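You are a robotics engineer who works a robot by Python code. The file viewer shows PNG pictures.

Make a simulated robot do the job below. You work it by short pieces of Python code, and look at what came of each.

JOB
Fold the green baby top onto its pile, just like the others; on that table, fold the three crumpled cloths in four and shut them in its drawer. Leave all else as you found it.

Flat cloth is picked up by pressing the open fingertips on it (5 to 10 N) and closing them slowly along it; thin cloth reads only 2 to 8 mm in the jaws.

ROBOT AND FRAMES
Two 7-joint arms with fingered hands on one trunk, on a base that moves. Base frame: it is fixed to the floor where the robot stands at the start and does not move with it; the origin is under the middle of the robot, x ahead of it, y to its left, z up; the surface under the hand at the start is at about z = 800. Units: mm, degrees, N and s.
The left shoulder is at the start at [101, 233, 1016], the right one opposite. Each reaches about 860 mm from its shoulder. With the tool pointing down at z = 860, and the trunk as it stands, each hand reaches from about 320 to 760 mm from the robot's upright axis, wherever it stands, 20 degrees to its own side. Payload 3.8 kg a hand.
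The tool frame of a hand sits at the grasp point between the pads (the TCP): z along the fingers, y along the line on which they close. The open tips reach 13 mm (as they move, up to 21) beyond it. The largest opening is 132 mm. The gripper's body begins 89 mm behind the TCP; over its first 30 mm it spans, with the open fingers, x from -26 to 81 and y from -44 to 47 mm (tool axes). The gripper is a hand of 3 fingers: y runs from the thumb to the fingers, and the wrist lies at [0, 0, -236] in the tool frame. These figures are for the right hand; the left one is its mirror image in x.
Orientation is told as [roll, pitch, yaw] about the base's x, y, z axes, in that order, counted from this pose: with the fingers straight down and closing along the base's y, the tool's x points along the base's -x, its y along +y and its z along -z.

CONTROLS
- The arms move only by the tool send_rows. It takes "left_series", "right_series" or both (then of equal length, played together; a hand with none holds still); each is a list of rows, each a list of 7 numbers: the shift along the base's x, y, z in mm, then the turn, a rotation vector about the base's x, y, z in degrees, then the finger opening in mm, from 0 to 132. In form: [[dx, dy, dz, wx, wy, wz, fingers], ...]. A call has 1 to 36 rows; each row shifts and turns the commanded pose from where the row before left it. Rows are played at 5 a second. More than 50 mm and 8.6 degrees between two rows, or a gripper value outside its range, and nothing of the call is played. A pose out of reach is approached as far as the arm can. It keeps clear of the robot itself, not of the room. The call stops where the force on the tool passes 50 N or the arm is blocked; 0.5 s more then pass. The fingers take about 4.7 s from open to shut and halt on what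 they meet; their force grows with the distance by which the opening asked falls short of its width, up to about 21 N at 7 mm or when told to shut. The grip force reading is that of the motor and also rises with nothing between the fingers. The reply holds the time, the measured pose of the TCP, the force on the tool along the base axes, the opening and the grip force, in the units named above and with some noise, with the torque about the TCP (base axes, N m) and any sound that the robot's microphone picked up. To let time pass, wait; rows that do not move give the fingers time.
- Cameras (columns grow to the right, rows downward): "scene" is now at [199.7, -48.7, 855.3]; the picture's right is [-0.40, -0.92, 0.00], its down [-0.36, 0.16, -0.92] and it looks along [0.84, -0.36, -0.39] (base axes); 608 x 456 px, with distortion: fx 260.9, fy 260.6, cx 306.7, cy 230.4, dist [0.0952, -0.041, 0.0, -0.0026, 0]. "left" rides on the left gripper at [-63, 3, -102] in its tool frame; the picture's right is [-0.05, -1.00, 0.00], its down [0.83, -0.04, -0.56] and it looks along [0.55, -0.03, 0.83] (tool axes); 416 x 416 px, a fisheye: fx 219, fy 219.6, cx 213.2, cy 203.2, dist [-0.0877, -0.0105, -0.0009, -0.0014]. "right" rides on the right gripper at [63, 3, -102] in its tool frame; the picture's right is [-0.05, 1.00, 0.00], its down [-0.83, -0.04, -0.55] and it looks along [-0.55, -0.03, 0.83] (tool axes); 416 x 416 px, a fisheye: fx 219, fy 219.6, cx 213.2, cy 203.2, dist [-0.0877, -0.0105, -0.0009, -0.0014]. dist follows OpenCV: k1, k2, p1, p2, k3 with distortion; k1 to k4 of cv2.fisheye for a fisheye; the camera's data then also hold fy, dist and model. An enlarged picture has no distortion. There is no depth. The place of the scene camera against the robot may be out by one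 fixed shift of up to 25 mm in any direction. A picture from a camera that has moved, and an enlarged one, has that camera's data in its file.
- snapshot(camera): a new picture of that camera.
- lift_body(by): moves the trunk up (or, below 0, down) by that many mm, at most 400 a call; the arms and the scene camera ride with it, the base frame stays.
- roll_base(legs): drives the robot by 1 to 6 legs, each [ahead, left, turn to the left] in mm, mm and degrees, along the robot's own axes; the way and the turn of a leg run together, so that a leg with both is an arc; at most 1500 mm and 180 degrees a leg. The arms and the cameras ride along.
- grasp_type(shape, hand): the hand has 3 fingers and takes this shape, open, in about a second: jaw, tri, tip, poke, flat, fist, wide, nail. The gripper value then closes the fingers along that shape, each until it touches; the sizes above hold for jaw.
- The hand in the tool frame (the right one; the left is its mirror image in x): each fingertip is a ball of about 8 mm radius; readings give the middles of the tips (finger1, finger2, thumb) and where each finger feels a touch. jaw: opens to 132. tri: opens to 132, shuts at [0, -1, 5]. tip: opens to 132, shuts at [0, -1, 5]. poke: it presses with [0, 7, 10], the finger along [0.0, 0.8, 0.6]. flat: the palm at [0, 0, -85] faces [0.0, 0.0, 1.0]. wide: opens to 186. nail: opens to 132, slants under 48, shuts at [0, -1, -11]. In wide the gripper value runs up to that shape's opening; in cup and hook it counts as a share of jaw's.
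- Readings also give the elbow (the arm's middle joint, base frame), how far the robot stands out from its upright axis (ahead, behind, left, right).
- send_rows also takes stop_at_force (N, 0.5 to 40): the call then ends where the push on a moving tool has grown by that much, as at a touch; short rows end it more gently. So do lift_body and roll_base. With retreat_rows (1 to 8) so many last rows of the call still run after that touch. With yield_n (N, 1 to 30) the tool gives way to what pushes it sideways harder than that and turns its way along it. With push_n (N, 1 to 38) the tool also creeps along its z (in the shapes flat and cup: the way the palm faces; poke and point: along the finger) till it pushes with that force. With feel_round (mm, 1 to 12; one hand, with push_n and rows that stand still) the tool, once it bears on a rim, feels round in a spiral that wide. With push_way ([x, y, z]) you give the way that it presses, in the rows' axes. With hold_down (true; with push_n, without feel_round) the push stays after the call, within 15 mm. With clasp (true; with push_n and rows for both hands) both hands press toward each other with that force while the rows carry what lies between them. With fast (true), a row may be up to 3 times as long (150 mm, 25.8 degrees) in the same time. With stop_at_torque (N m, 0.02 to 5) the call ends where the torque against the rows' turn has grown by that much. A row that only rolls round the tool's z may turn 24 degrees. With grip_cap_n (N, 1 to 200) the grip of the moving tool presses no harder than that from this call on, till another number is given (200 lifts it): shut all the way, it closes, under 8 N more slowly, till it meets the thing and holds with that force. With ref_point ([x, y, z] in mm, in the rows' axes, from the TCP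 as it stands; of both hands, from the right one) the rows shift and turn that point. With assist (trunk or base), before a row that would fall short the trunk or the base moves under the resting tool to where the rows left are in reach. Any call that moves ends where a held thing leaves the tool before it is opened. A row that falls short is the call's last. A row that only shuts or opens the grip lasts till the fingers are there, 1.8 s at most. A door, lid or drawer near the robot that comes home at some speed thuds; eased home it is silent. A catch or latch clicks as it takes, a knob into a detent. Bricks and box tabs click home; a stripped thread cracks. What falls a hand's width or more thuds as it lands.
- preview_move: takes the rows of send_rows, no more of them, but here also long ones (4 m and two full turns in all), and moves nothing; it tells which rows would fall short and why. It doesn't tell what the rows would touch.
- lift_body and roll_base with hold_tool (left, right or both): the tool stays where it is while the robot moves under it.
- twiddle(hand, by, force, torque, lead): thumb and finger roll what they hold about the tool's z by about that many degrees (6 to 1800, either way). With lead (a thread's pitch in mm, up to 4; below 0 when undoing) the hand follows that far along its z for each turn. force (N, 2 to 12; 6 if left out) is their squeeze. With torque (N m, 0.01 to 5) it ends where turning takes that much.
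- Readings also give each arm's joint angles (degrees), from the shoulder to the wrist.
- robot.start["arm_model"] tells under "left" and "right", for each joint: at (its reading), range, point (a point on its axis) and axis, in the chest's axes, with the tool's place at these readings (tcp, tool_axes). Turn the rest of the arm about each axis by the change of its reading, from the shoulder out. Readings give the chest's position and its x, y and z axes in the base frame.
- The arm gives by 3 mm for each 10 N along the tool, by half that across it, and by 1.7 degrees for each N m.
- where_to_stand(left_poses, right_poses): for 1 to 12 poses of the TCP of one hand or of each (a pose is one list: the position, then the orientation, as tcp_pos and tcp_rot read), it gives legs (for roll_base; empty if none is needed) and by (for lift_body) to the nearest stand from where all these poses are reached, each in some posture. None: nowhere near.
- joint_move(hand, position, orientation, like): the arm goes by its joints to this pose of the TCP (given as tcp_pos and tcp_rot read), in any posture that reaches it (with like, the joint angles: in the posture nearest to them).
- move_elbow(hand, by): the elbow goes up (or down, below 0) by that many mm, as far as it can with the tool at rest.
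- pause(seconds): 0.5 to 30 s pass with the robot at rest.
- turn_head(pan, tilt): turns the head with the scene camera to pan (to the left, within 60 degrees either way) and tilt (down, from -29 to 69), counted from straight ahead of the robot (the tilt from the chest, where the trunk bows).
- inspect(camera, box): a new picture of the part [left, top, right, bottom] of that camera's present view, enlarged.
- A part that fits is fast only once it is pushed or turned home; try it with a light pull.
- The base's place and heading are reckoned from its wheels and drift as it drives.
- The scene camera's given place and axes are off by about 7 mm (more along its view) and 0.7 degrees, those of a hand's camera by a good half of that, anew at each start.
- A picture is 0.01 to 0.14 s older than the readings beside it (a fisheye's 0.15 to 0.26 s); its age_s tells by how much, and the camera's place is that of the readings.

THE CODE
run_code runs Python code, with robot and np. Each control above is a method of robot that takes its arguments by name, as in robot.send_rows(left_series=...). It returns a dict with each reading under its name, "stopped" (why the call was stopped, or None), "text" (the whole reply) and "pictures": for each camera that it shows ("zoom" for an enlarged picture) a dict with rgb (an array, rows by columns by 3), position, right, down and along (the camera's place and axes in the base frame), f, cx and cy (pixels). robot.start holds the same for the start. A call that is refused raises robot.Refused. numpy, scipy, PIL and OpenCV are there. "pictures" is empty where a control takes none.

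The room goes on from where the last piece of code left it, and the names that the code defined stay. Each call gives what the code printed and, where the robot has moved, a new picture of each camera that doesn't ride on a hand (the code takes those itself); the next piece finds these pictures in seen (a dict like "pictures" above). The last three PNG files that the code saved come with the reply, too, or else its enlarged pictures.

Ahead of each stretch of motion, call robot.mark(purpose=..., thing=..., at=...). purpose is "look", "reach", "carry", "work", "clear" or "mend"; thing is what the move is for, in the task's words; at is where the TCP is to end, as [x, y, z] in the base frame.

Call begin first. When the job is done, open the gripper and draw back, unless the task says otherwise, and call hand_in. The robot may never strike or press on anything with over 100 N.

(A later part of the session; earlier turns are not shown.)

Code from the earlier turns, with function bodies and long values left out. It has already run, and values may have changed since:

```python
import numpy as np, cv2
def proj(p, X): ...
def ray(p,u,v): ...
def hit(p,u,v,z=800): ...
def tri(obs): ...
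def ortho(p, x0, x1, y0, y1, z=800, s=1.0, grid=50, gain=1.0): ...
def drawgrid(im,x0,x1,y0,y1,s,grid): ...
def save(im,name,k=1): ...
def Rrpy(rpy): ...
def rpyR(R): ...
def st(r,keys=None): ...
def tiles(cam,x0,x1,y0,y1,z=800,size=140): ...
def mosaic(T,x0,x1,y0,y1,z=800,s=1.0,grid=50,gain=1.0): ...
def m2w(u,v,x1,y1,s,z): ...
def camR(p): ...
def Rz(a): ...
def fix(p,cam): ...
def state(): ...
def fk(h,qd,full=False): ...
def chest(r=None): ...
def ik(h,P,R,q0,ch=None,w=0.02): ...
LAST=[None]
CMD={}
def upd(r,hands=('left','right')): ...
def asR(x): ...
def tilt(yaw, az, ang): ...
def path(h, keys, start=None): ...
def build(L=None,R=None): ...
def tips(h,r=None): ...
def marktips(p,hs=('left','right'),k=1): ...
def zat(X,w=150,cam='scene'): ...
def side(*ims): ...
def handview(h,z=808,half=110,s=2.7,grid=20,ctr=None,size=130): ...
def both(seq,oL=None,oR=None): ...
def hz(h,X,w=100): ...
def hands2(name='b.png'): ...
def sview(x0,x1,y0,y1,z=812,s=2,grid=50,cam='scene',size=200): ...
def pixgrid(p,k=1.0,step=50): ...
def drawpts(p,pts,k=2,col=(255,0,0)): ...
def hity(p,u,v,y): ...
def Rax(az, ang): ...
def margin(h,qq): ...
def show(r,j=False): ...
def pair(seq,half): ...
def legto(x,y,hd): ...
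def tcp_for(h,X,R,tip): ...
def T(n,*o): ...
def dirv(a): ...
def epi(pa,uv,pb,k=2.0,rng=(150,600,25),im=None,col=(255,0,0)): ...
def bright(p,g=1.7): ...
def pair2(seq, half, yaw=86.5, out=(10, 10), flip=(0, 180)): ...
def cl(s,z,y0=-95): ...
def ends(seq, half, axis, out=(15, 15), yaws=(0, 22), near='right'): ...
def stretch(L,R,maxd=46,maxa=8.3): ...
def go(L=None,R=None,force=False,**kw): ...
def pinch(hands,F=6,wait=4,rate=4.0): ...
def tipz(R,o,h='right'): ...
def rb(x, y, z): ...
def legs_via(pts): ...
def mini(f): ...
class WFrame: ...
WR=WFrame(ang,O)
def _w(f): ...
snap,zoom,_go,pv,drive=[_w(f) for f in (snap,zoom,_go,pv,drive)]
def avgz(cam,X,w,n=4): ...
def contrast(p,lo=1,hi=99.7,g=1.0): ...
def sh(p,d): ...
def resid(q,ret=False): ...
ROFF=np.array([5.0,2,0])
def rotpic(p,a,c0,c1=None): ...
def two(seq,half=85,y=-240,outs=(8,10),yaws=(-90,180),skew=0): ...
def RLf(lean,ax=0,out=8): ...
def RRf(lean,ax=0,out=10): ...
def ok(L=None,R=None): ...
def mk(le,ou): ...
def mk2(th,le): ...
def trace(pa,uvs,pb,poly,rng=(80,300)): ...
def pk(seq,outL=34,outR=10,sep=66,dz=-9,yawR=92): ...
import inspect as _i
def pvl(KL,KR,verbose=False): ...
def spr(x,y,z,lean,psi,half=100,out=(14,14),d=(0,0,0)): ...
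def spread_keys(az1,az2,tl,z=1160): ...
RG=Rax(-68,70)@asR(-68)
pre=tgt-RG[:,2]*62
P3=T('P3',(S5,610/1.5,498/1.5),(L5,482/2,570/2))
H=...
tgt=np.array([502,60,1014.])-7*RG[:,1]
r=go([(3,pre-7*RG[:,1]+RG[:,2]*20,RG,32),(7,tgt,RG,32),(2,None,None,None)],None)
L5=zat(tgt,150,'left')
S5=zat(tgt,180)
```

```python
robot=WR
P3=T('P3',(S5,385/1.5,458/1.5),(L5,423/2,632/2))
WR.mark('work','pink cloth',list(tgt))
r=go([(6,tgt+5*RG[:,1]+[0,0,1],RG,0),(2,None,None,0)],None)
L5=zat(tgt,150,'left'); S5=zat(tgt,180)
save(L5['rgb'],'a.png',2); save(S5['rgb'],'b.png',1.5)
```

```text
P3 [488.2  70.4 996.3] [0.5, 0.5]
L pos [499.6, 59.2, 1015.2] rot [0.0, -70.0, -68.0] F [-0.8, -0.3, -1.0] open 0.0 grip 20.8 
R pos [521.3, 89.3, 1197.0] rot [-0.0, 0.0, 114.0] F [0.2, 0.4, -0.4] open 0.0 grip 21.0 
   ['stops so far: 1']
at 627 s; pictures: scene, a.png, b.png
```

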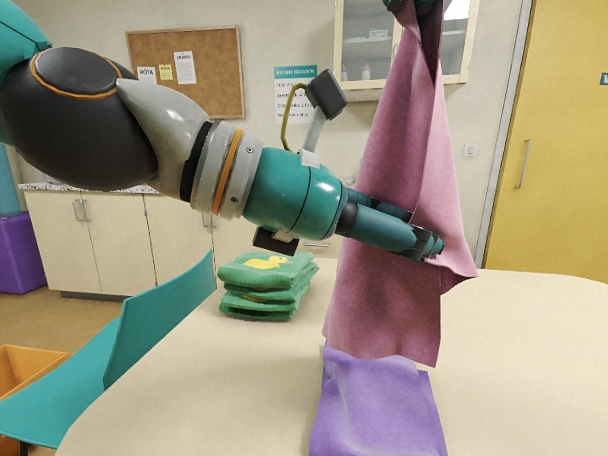

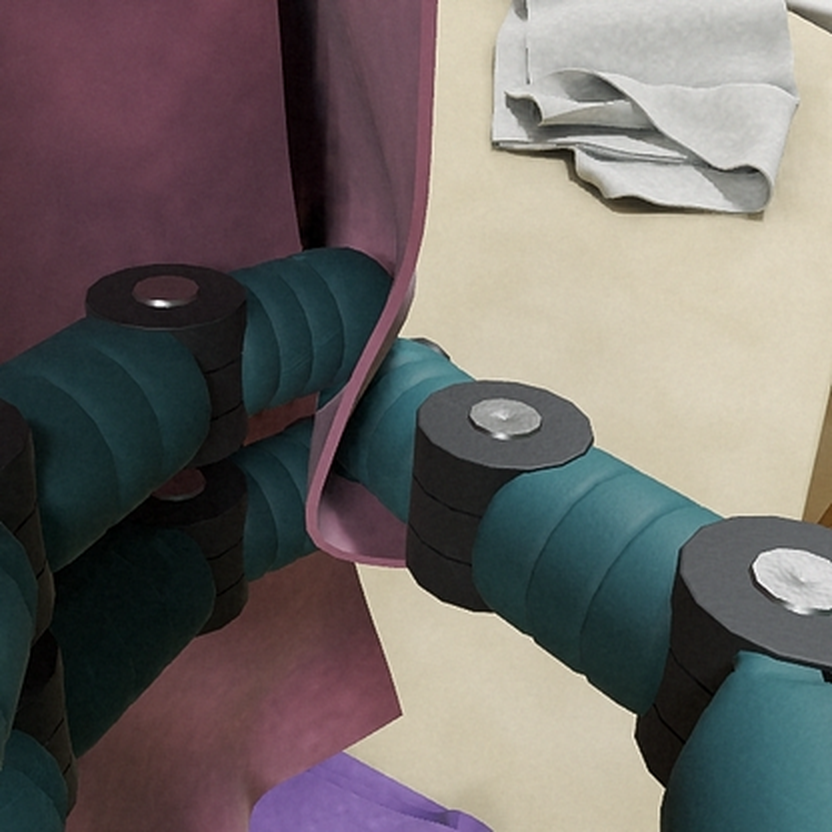

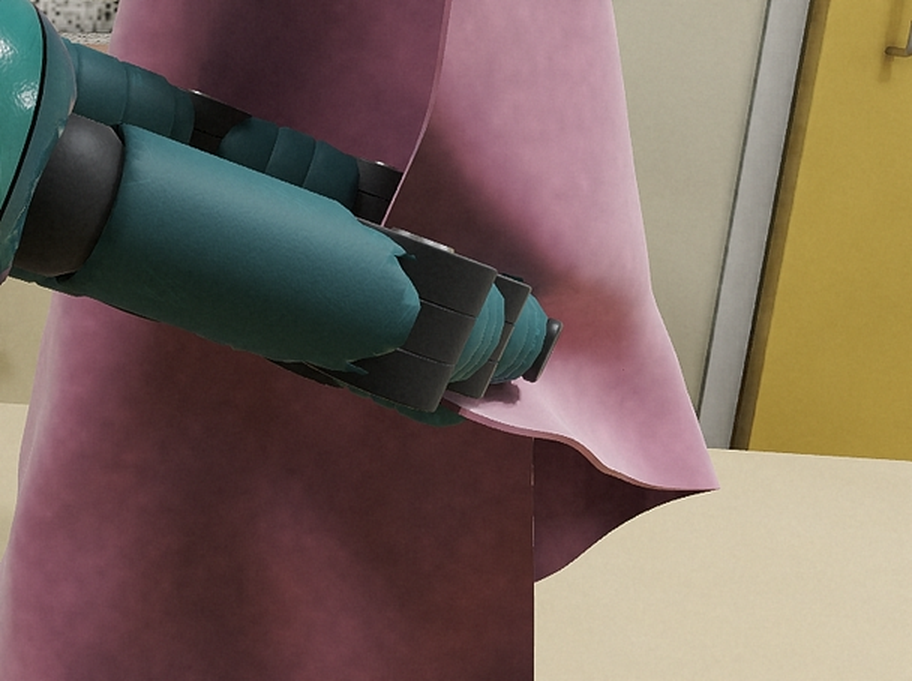

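```python
robot=WR
z=1170
KL=[(6,[490,125,1085],Rax(-72,55)@asR(-72),0),(7,[480,165,1140],Rax(-80,40)@asR(-80),0),(10,[475,185,z],Rax(-85,28)@asR(-85),0),(6,[470,195,z],Rax(-90,20)@asR(-90),0),(5,[470,203,z],Rax(-90,14)@asR(-90),0)]
KR=[(6,[515,50,1197],Rax(80,38)@asR(70),0),(7,[500,25,1190],Rax(80,70)@asR(10),0),(10,[485,15,z+5],Rax(42,70)@asR(-60),0),(6,[475,15,z],Rax(42,38)@asR(-90),0),(5,[470,15,z],Rax(90,14)@asR(-90),0)]
print(pvl([k[1:] for k in KL],[k[1:] for k in KR]))
a,b=stretch(KL,KR); print([k[0] for k in a],[k[0] for k in b])
print(ok(KL[:3],KR[:3]))
```

```text
every row is in reach
[7, 9, 10, 6, 5] [7, 9, 10, 6, 5]
(True, 'every row is in reach')
at 627 s; pictures: scene
```

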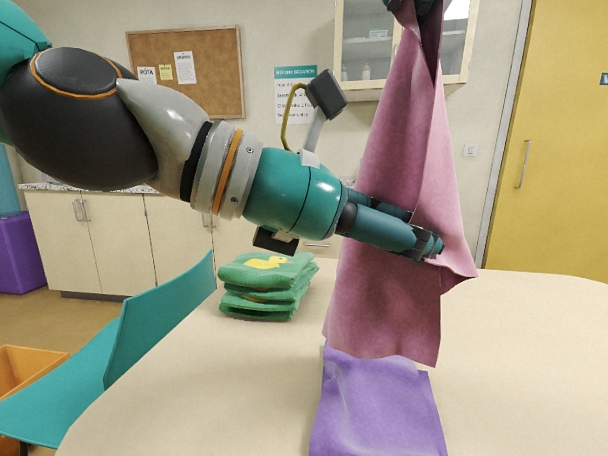

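```python
robot=WR
WR.mark('work','pink cloth',[470,109,z])
KR[1]=(8,[500,25,1190],Rax(80,70)@asR(16),0); KL[1]=(8,)+KL[1][1:]
KR[2]=(10,[485,15,z+5],Rax(42,70)@asR(-56),0)
a,b=stretch(KL,KR); print([k[0] for k in a], pvl([k[1:] for k in KL],[k[1:] for k in KR]))
if sum(k[0] for k in a)<=36: r=go(KL,KR)
else:
    r=go(KL[:3],KR[:3]); r=go(KL[3:],KR[3:])
show(r,True)
hands2()
```

```text
[7, 8, 10, 6, 5] every row is in reach
L pos [468.5, 202.1, 1170.0] rot [0.0, -14.0, -90.0] F [-0.7, 0.5, -0.8] open 0.0 grip 21.1 
R pos [470.0, 14.8, 1170.0] rot [0.0, 14.0, -90.0] F [-0.4, 0.4, 0.1] open 0.0 grip 20.8 
   ['stops so far: 1']
L pos [468.5, 202.1, 1170.0] rot [0.0, -14.0, -90.0] F [-0.7, 0.5, -0.8] open 0.0 grip 21.1 q [139, 60, -112, 98, -40, 70, -130]
R pos [470.0, 14.8, 1170.0] rot [0.0, 14.0, -90.0] F [-0.4, 0.4, 0.1] open 0.0 grip 20.8 q [140, 60, -114, 98, 141, -69, 48]
   ['stops so far: 1']
at 636 s; pictures: scene, b.png
```

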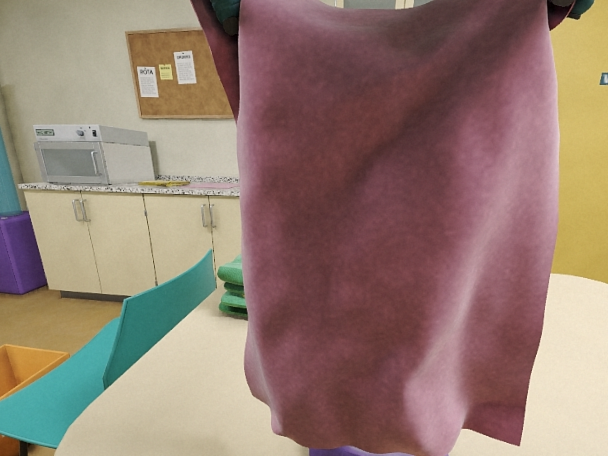

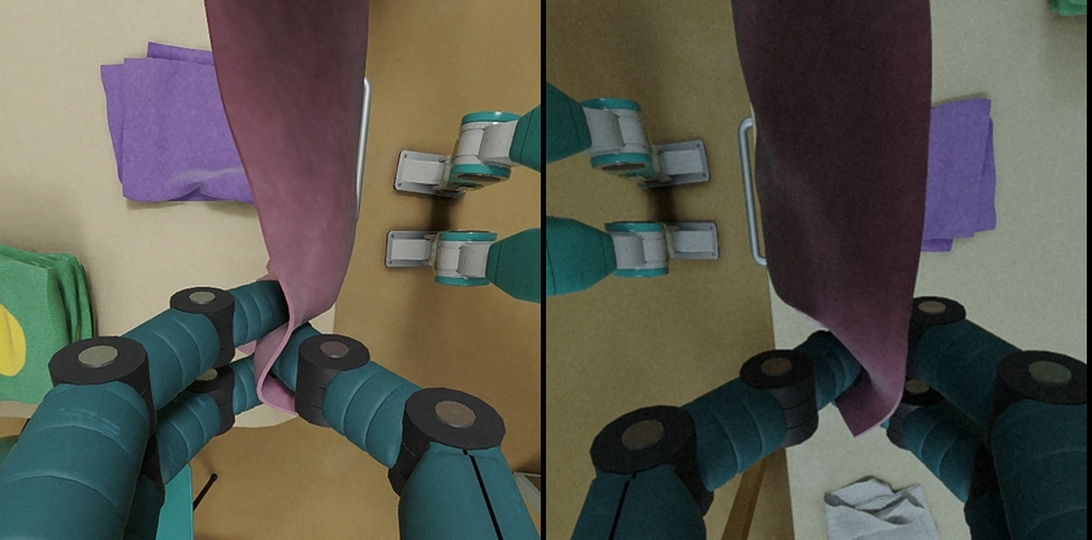

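```python
robot=WR
WR.mark('work','pink cloth',[490,109,z])
KL=[(6,[490,213,z],Rax(-90,-10)@asR(-90),0),(3,None,None,0)]
KR=[(6,[490,7,z],Rax(90,10)@asR(-90),0),(3,None,None,0)]
r=go(KL,KR); show(r,True); hands2()
```

```text
L pos [491.3, 213.4, 1169.8] rot [0.0, 10.0, -90.0] F [-0.4, 0.2, -0.7] open 0.0 grip 21.0 
R pos [489.9, 6.2, 1170.0] rot [0.0, 10.0, -90.0] F [0.1, 0.3, -0.1] open 0.0 grip 20.7 
   ['stops so far: 1']
L pos [491.3, 213.4, 1169.8] rot [0.0, 10.0, -90.0] F [-0.4, 0.2, -0.7] open 0.0 grip 21.0 q [142, 42, -117, 84, -46, 86, -129]
R pos [489.9, 6.2, 1170.0] rot [0.0, 10.0, -90.0] F [0.1, 0.3, -0.1] open 0.0 grip 20.7 q [139, 56, -115, 91, 140, -74, 46]
   ['stops so far: 1']
at 639 s; pictures: scene, b.png
```

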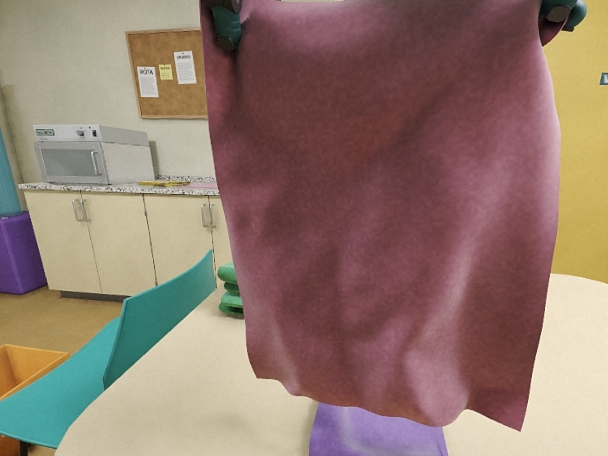

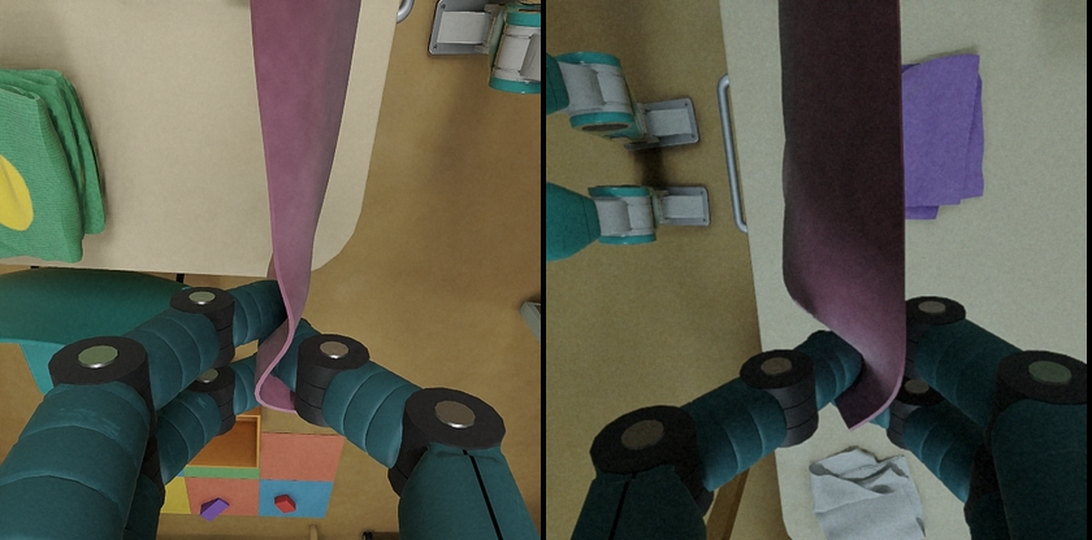

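```python
robot=WR
s=snap('scene')
for uv in ((256,377),(521,431)): print(hit(s,*uv,865).round(0))
WR.mark('carry','pink cloth',[478,-135,z])
r=WR.turn_head(pan=0,tilt=42)
r=drive([legto(30,-130,0)]); show(r); print(LAST[0]['robot x, y, heading'], CMD['left'][0],CMD['right'][0])
```

```text
[494. 207. 865.]
[482. -26. 865.]
L pos [480.7, -25.7, 1169.3] rot [-0.0, 10.0, -90.0] F [-0.7, 0.5, -0.5] open 0.0 grip 21.1 
R pos [480.4, -232.7, 1169.9] rot [0.0, 10.0, -90.0] F [0.3, 0.4, -0.1] open 0.0 grip 20.7 
   ['stops so far: 1']
base [28.9, -126.3, 0.2] [500.0, 280.0, 350.0, 430.0]
L pos [480.7, -25.7, 1169.3] rot [-0.0, 10.0, -90.0] F [-0.7, 0.5, -0.5] open 0.0 grip 21.1 
R pos [480.4, -232.7, 1169.9] rot [0.0, 10.0, -90.0] F [0.3, 0.4, -0.1] open 0.0 grip 20.7 
   ['stops so far: 1']
[28.9, -126.3, 0.2] [ 480.7  -25.7 1169.3] [ 480.4 -232.7 1169.9]
at 643 s; pictures: scene
```

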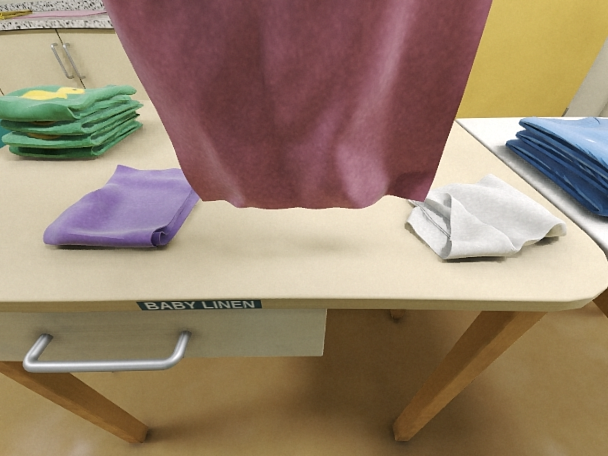

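```python
robot=WR
def sp2(seq,y=-129,half=104.5,out=(-10,10)):
    kL=[];kR=[]
    for n,x,z_,lean,*rest in seq:
        o=rest[0] if rest else 0; oo=rest[1] if len(rest)>1 else out
        a,b=spr(x,y,z_,lean,-90,half=half,out=oo); kL.append((n,a[0],a[1],o)); kR.append((n,b[0],b[1],o))
    return kL,kR
seq=[(4,385,1150,0),(3,360,1090,0),(4,356,995,0),(2,360,985,0),(5,440,965,0),(6,550,950,5),(6,645,950,15)]
kL,kR=sp2(seq); print(ok(kL,kR))
k2=sp2(seq+[(4,590,940,25),(4,535,915,35),(4,495,875,42),(4,478,835,42)])
print(pvl([k[1:] for k in k2[0]],[k[1:] for k in k2[1]]))
k2=sp2(seq+[(4,590,940,25,0,(-5,10)),(4,535,915,35,0,(0,10)),(4,495,875,42,0,(5,10)),(4,478,835,42,0,(8,10))])
print(pvl([k[1:] for k in k2[0]],[k[1:] for k in k2[1]]))
save(sview(380,760,-480,220,z=808,s=1.5),'a.png')
```

```text
(True, 'every row is in reach')
every row is in reach
every row is in reach
at 644 s; pictures: scene, a.png
```

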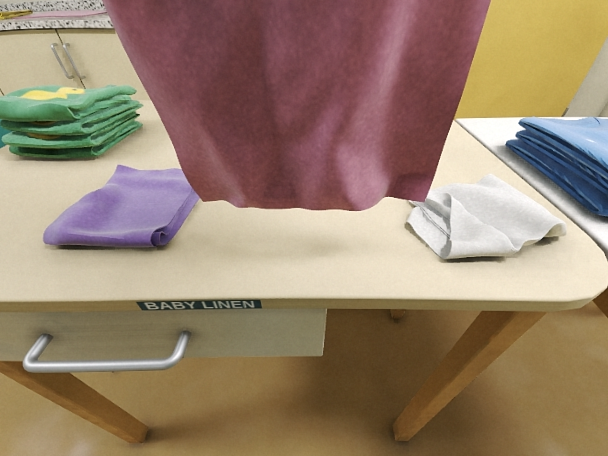

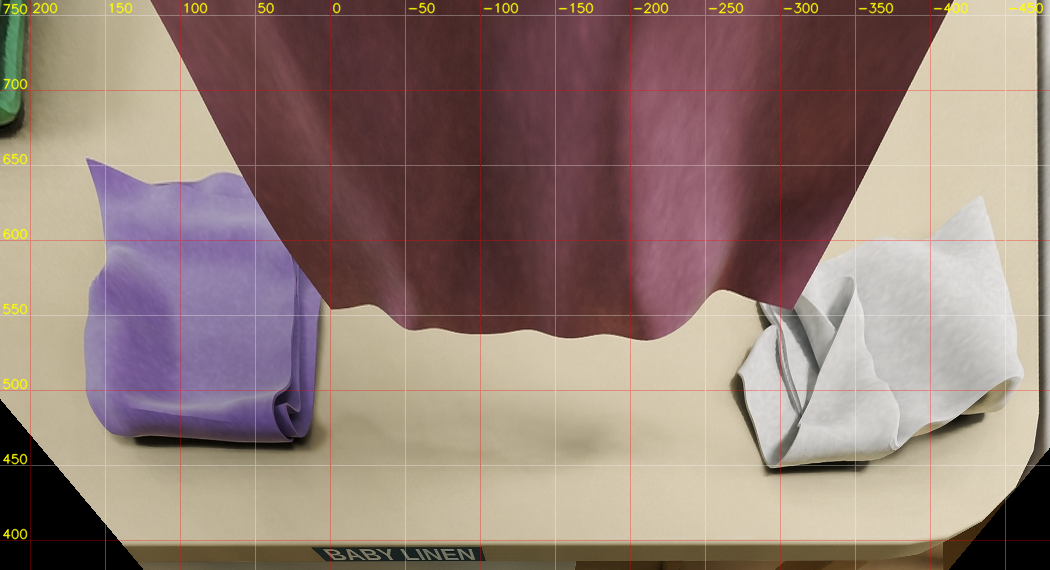

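```python
robot=WR
WR.mark('work','pink cloth',[645,-124,950])
kL,kR=sp2(seq,y=-124); r=go(kL,kR); show(r,True)
save(sview(380,760,-380,120,z=805,s=2),'a.png'); hands2()
```

```text
L pos [643.9, -20.2, 953.9] rot [16.0, 10.0, -87.0] F [-0.3, -0.1, -0.6] open 0.0 grip 21.0 
R pos [643.0, -229.2, 953.6] rot [16.0, 10.0, -88.0] F [0.4, 1.2, 0.0] open 0.0 grip 20.9 
   ['stops so far: 1']
L pos [643.9, -20.2, 953.9] rot [16.0, 10.0, -87.0] F [-0.3, -0.1, -0.6] open 0.0 grip 21.0 q [117, 27, -125, 66, -65, 57, -127]
R pos [643.0, -229.2, 953.6] rot [16.0, 10.0, -88.0] F [0.4, 1.2, 0.0] open 0.0 grip 20.9 q [112, 40, -118, 73, 121, -44, 42]
   ['stops so far: 1']
at 651 s; pictures: scene, a.png, b.png
```

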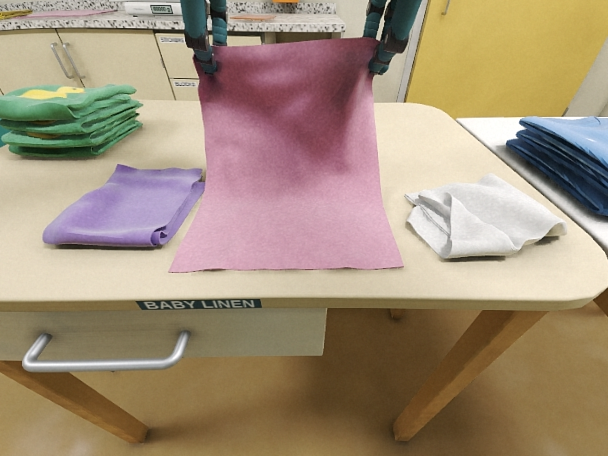

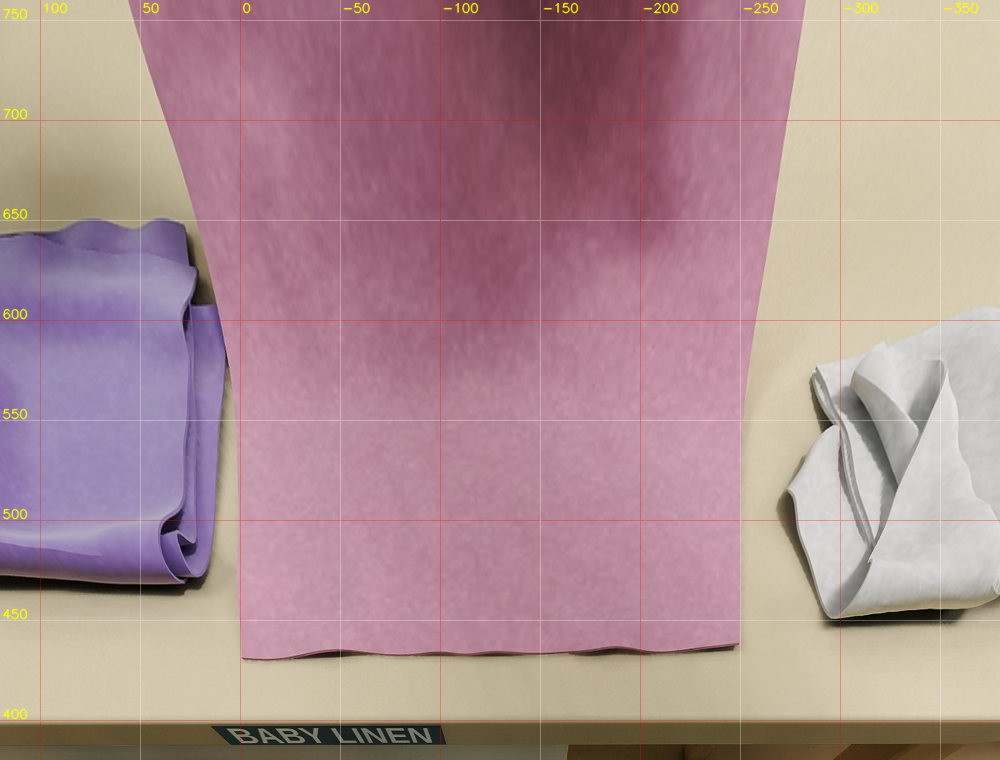

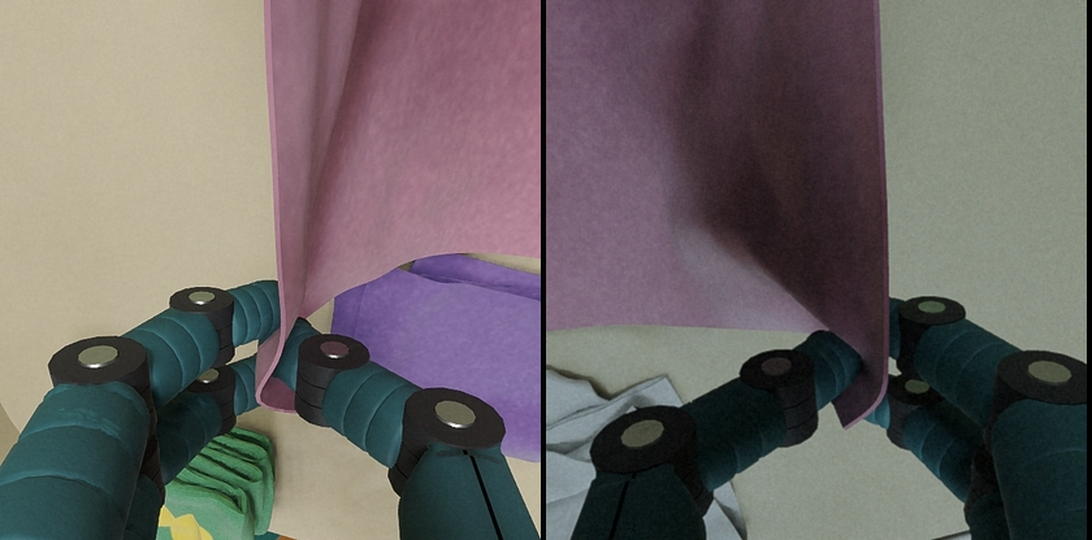

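```python
robot=WR
WR.mark('work','pink cloth',[472,-125,840])
kL,kR=sp2([(5,590,942,25,0,(-6,10)),(5,535,918,35,0,(-3,10)),(4,497,880,42,0,(0,10)),(4,476,845,45,0,(0,10)),(1,476,845,45,0,(0,10))],y=-125)
for k in kL: k[1][0]-=2
for k in kR: k[1][0]+=0
r=go(kL,kR); show(r,True)
save(sview(380,760,-380,120,z=808,s=2),'a.png'); hands2()
```

```text
L pos [474.1, -20.9, 845.0] rot [45.0, -0.0, -90.0] F [-0.3, -0.0, -0.7] open 0.0 grip 21.1 
R pos [477.0, -228.9, 844.7] rot [46.0, 7.0, -83.0] F [0.5, 0.4, -0.1] open 0.0 grip 21.1 
   ['stops so far: 1']
L pos [474.1, -20.9, 845.0] rot [45.0, -0.0, -90.0] F [-0.3, -0.0, -0.7] open 0.0 grip 21.1 q [104, 34, -127, 125, -156, 73, -38]
R pos [477.0, -228.9, 844.7] rot [46.0, 7.0, -83.0] F [0.5, 0.4, -0.1] open 0.0 grip 21.1 q [96, 45, -122, 127, 11, -66, 134]
   ['stops so far: 1']
at 656 s; pictures: scene, a.png, b.png
```

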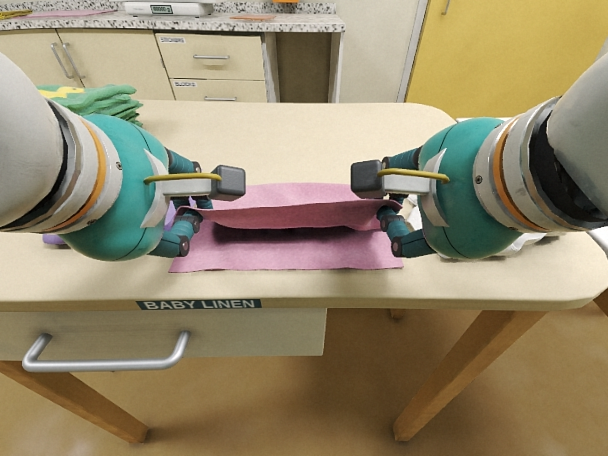

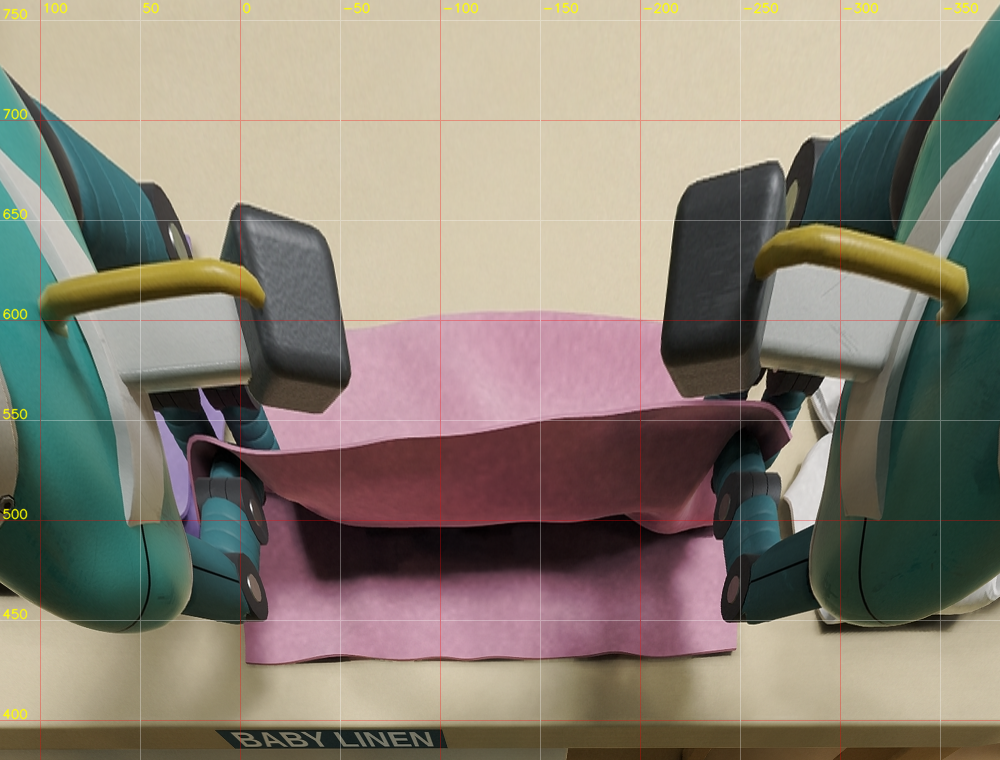

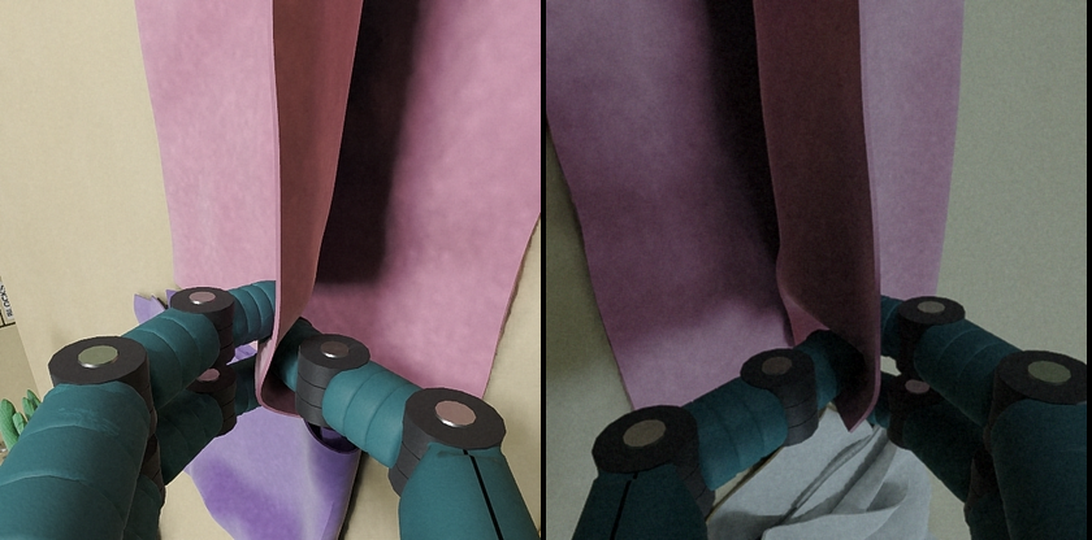

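```python
robot=WR
kL,kR=sp2([(4,460,833,47,0,(4,10))],y=-125)
kL[0][1][0]-=2; kR[0][1][0]+=3
r=go(kL,kR)
WR.mark('clear','pink cloth',[415,-125,890])
kL,kR=sp2([(4,458,835,47,22,(4,10)),(5,428,838,45,26,(6,10)),(5,418,895,35,30,(10,12))],y=-125)
for i,(a,b) in enumerate(zip(kL,kR)):
    a[1][0]-=2; b[1][0]+=3; a[1][1]+=[0,8,30][i]; b[1][1]-=[0,8,30][i]
r=go(kL,kR); show(r,True)
save(sview(380,760,-380,120,z=808,s=2),'a.png'); hands2()
```

```text
L pos [457.9, -20.2, 832.9] rot [47.0, -2.0, -93.0] F [-0.4, -0.4, -0.9] open 0.0 grip 20.8 
R pos [462.2, -230.2, 833.9] rot [47.0, 7.0, -82.0] F [0.3, 0.4, 0.6] open 0.0 grip 21.1 
   ['stops so far: 1']
NOT MOVED: left hand would fall short: row 8, 10 (row 8: joint 3, 5 at its end (1 is at the shoulder); short by 8.0 mm and 1.0 degrees; another posture of the arm reaches the last pose; with assist the robot looks for a place from which the rows are in reach)
Traceback (most recent call last):
  File "code228", line 9, in <module>
    r=go(kL,kR); show(r,True)
  File "code87", line 23, in go
    if 'fall short' in t: print('NOT MOVED:',t.split('\nleft fingertips')[0].split('\nright fingertips')[0]); raise RuntimeError('short')
                                                                                                              ^^^^^^^^^^^^^^^^^^^^^^^^^^^
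RuntimeError: short
at 657 s; pictures: scene
```

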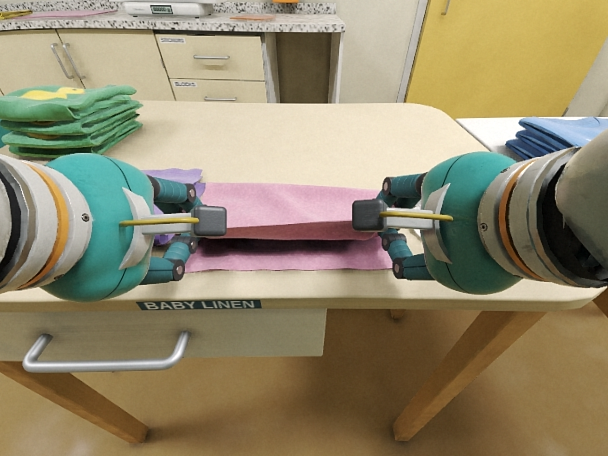

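```python
robot=WR
show(LAST[0],True); print(CMD['left'][0],CMD['right'][0])
def wd(l2,o2,l3,o3):
    kL,kR=sp2([(4,458,835,47,22,(5,10)),(5,428,838,l2,26,(o2,10)),(5,418,895,l3,30,(o3,12))],y=-125)
    for i,(a,b) in enumerate(zip(kL,kR)):
        a[1][0]-=2; b[1][0]+=3; a[1][1]+=[0,8,30][i]; b[1][1]-=[0,8,30][i]
    return kL,kR
for p in [(42,12,30,15),(40,12,25,15),(38,14,25,15)]:
    print(p,ok(*wd(*p))[1][:150])
save(sview(380,760,-380,120,z=808,s=2),'a.png'); hands2()
```

```text
L pos [457.9, -20.2, 832.9] rot [47.0, -2.0, -93.0] F [-0.4, -0.4, -0.9] open 0.0 grip 20.8 q [109, 25, -140, 127, -164, 72, -21]
R pos [462.2, -230.2, 833.9] rot [47.0, 7.0, -82.0] F [0.3, 0.4, 0.6] open 0.0 grip 21.1 q [92, 43, -123, 128, 6, -70, 136]
   ['stops so far: 1']
[457.9 -20.2 832.9] [ 462.2 -230.2  833.9]
(42, 12, 30, 15) left hand would fall short: row 5, 6, 7, 8, 9 (row 5: joint 3, 5 at its end (1 is at the shoulder); short by 4.0 mm and 2.0 degrees; another posture o
(40, 12, 25, 15) left hand would fall short: row 5, 6, 7, 8 (row 5: joint 3, 5 at its end (1 is at the shoulder); short by 4.0 mm and 2.0 degrees; another posture of t
(38, 14, 25, 15) left hand would fall short: row 5, 6, 7, 8, 9 (row 5: joint 3, 5 at its end (1 is at the shoulder); short by 4.0 mm and 3.0 degrees; another posture o
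at 657 s; pictures: scene, a.png, b.png
```

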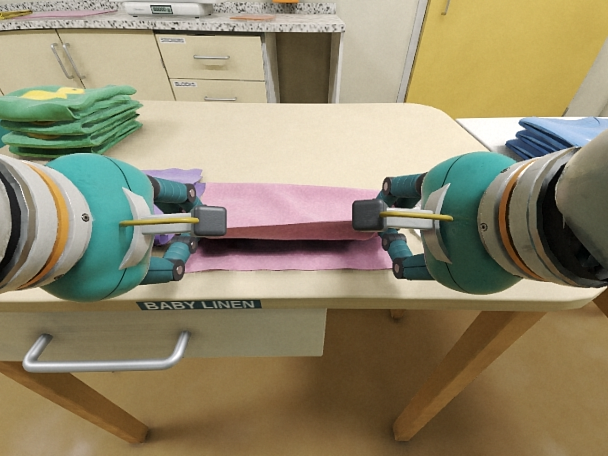

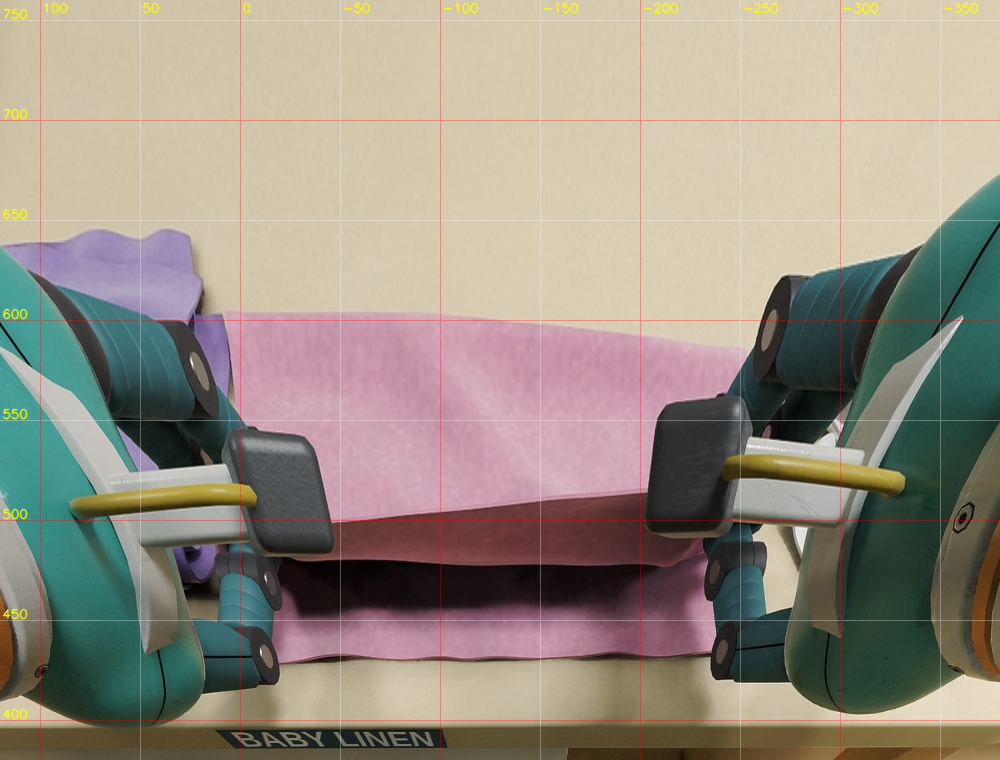

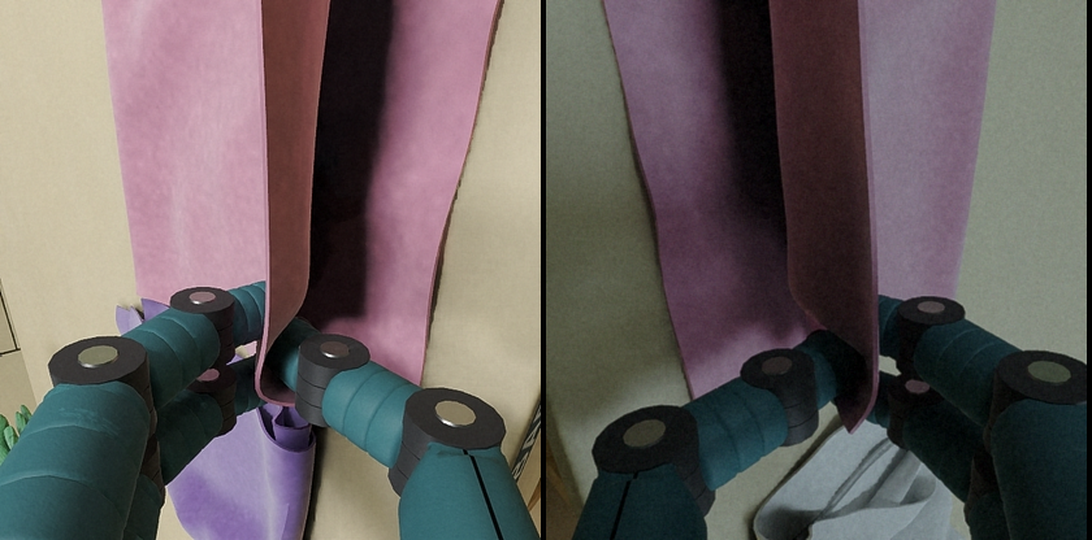

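```python
robot=WR
s=snap('scene'); l=snap('left'); r_=sh(snap('right'),ROFF)
print(s['position'],l['position'],r_['position'])
a=ortho(l,400,680,-300,40,808,2) if False else None
ims=[]
for cam in ('scene','left','right'):
    ims.append(sview(400,660,-290,40,z=808,s=1.9,cam=cam))
save(np.vstack([np.asarray(i) for i in ims]),'a.png')
```

```text
[ 252.80848207 -145.40186378 1024.        ] [381.11072701 -73.98270634 908.23051148] [ 389.44580647 -184.93909404  910.59238687]
at 657 s; pictures: a.png
```

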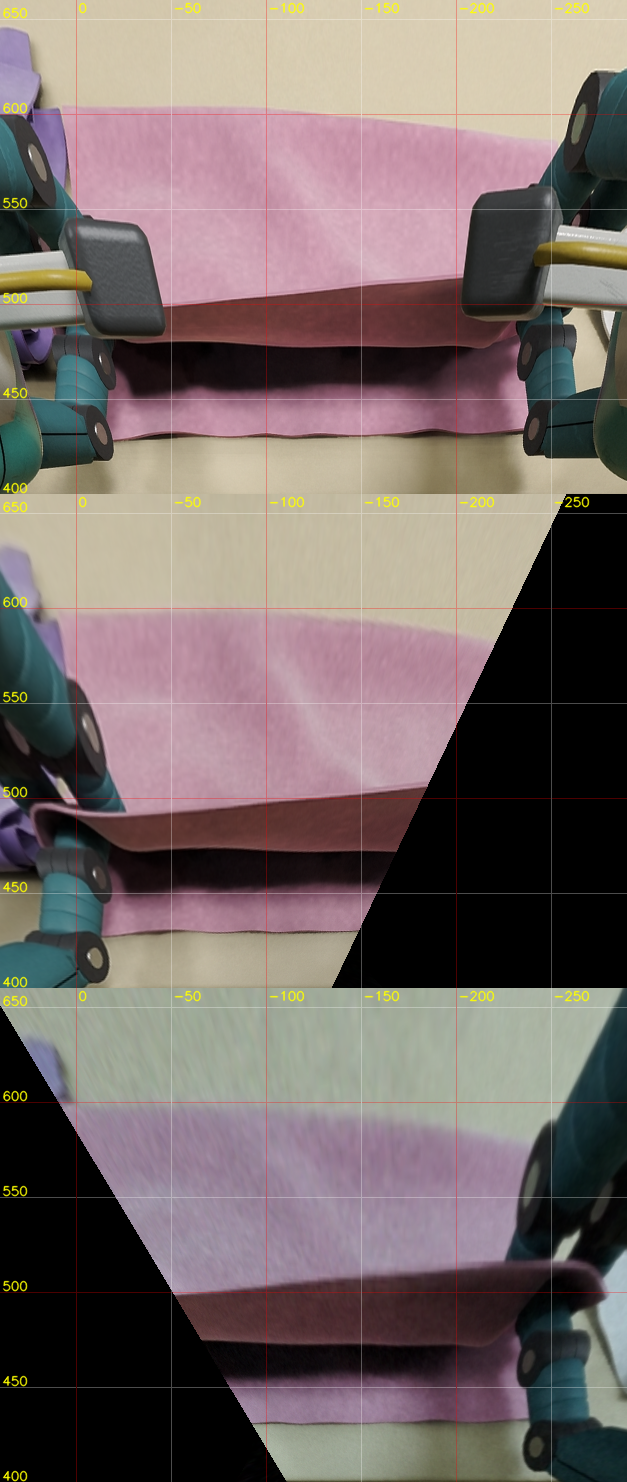

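```python
robot=WR
A=avgz('scene',[560,-215,812],110,3); B=avgz('right',[540,-215,812],150,3); C=avgz('left',[540,-150,812],150,3)
save(contrast(A,40,230) if False else A['rgb'],'a.png',1.7); save(side(B['rgb'],C['rgb']),'b.png',2)
```

```text
Traceback (most recent call last):
  File "code231", line 3, in <module>
    save(contrast(A,40,230) if False else A['rgb'],'a.png',1.7); save(side(B['rgb'],C['rgb']),'b.png',2)
    ~~~~^^^^^^^^^^^^^^^^^^^^^^^^^^^^^^^^^^^^^^^^^^^^^^^^^^^^^^^
TypeError: Cannot handle this data type: (1, 1, 3), <f8
at 657 s; pictures: 2617_zoom.png, 2619_zoom.png, 2621_zoom.png
```

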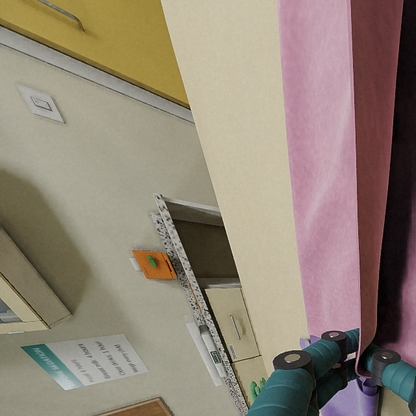

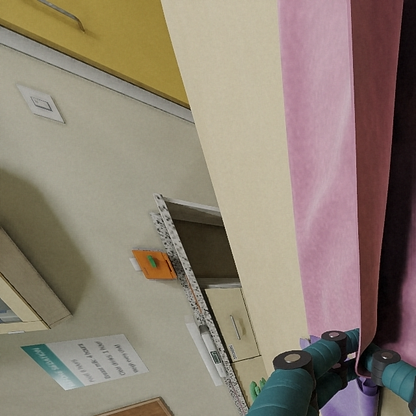

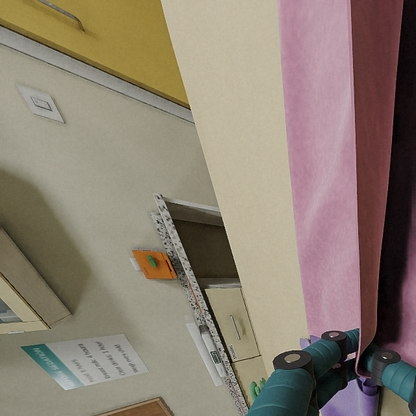

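```python
robot=WR
u8=lambda p: np.clip(p['rgb'],0,255).astype(np.uint8)
B2=avgz('right',[470,-215,815],130,3)
save(u8(A),'a.png',1.7); save(side(u8(B),np.clip(B2['rgb']*1.8,0,255).astype(np.uint8)),'b.png',2)
```

```text
at 657 s; pictures: a.png, b.png
```

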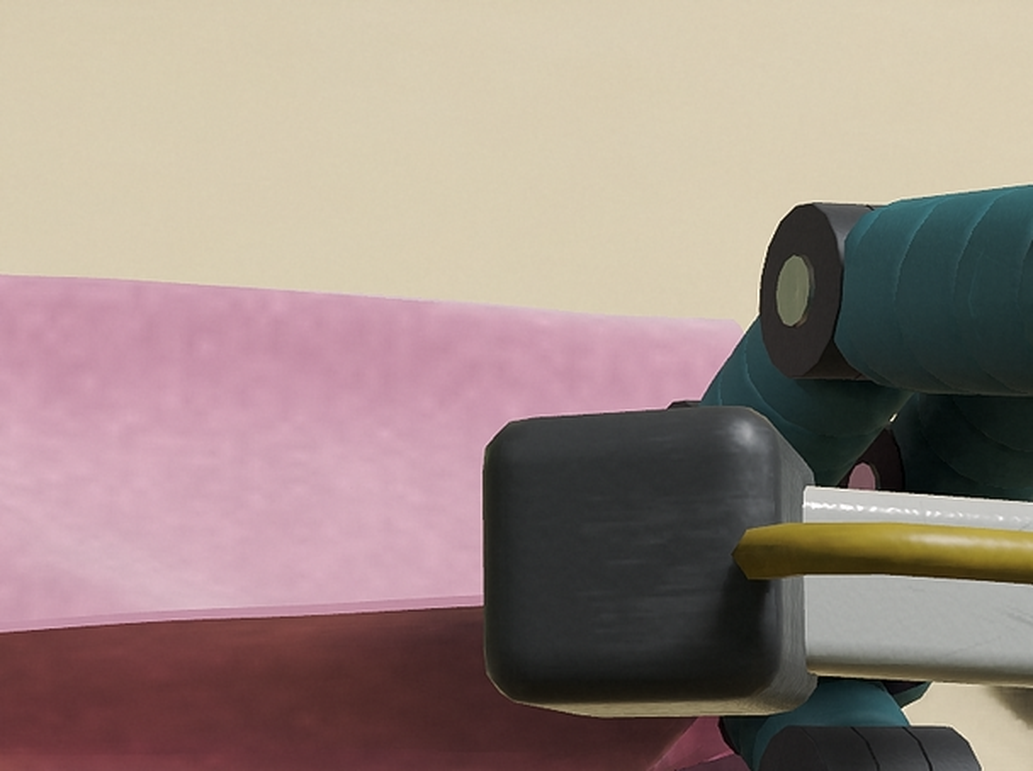

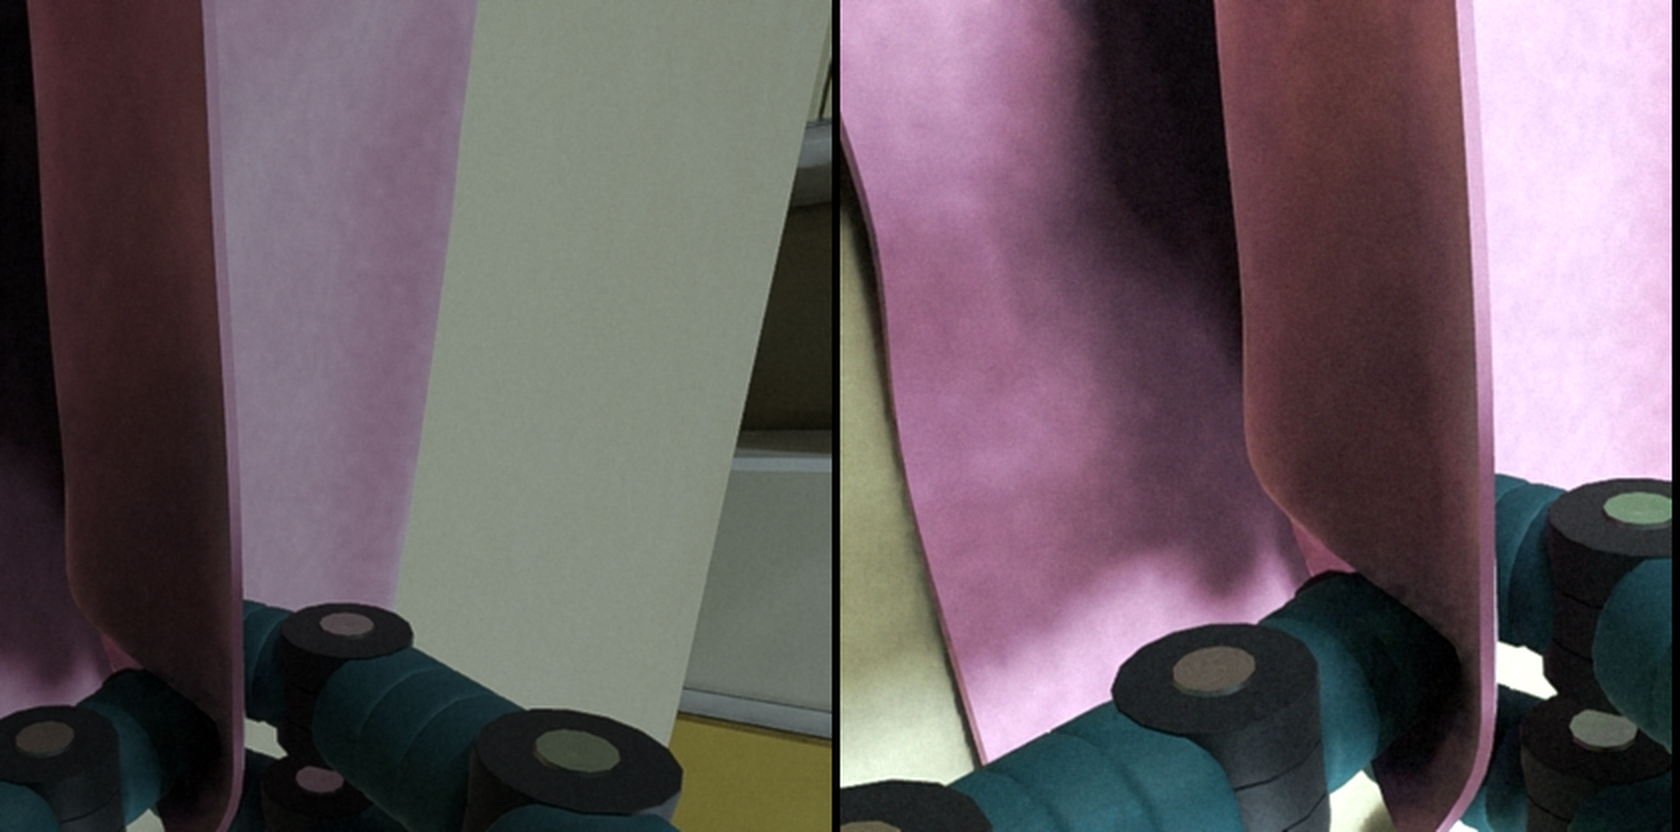

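```python
robot=WR
import cv2
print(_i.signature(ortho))
SA=avgz('scene',[540,-125,812],230,6)
def hpz(cam,box,n=6):
    ps=[zoom(cam,box) for _ in range(n)]; p=dict(ps[0]); p['rgb']=np.mean([q['rgb'] for q in ps],0); return p
l=snap('left'); r0=snap('right')
print(proj(l,np.array([550,-150,812.])),proj(r0,np.array([550,-150,812.])),proj(r0,np.array([550,-220,812.])))
RA=sh(hpz('right',[200,20,370,190]),ROFF); LA=hpz('left',[50,0,220,170])
def orth(p,z,x0=490,x1=620,y0=-260,y1=0,s_=2):
    xs=np.arange(x1,x0,-1/s_); ys=np.arange(y1,y0,-1/s_); Y,X=np.meshgrid(ys,xs)
    P=np.stack([X,Y,np.full_like(X,z)],-1)-p['position']
    d=P@np.array(p['along']); u=p['cx']+p['f']*(P@np.array(p['right']))/d; v=p['cy']+p['f']*(P@np.array(p['down']))/d
    return cv2.remap(p['rgb'].astype(np.float32),u.astype(np.float32),v.astype(np.float32),cv2.INTER_LINEAR)
def hp(im):
    g=im[...,1]+1; g=np.log(g); g=cv2.GaussianBlur(g,(0,0),1.2)-cv2.GaussianBlur(g,(0,0),9); return np.clip(128+g*2200,0,255).astype(np.uint8)
save(np.dstack([np.vstack([hp(orth(p,812)) for p in (SA,LA,RA)])]*3),'a.png',1.7)
```

```text
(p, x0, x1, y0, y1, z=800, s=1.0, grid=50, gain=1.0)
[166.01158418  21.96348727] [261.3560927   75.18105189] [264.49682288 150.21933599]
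at 657 s; pictures: a.png
```

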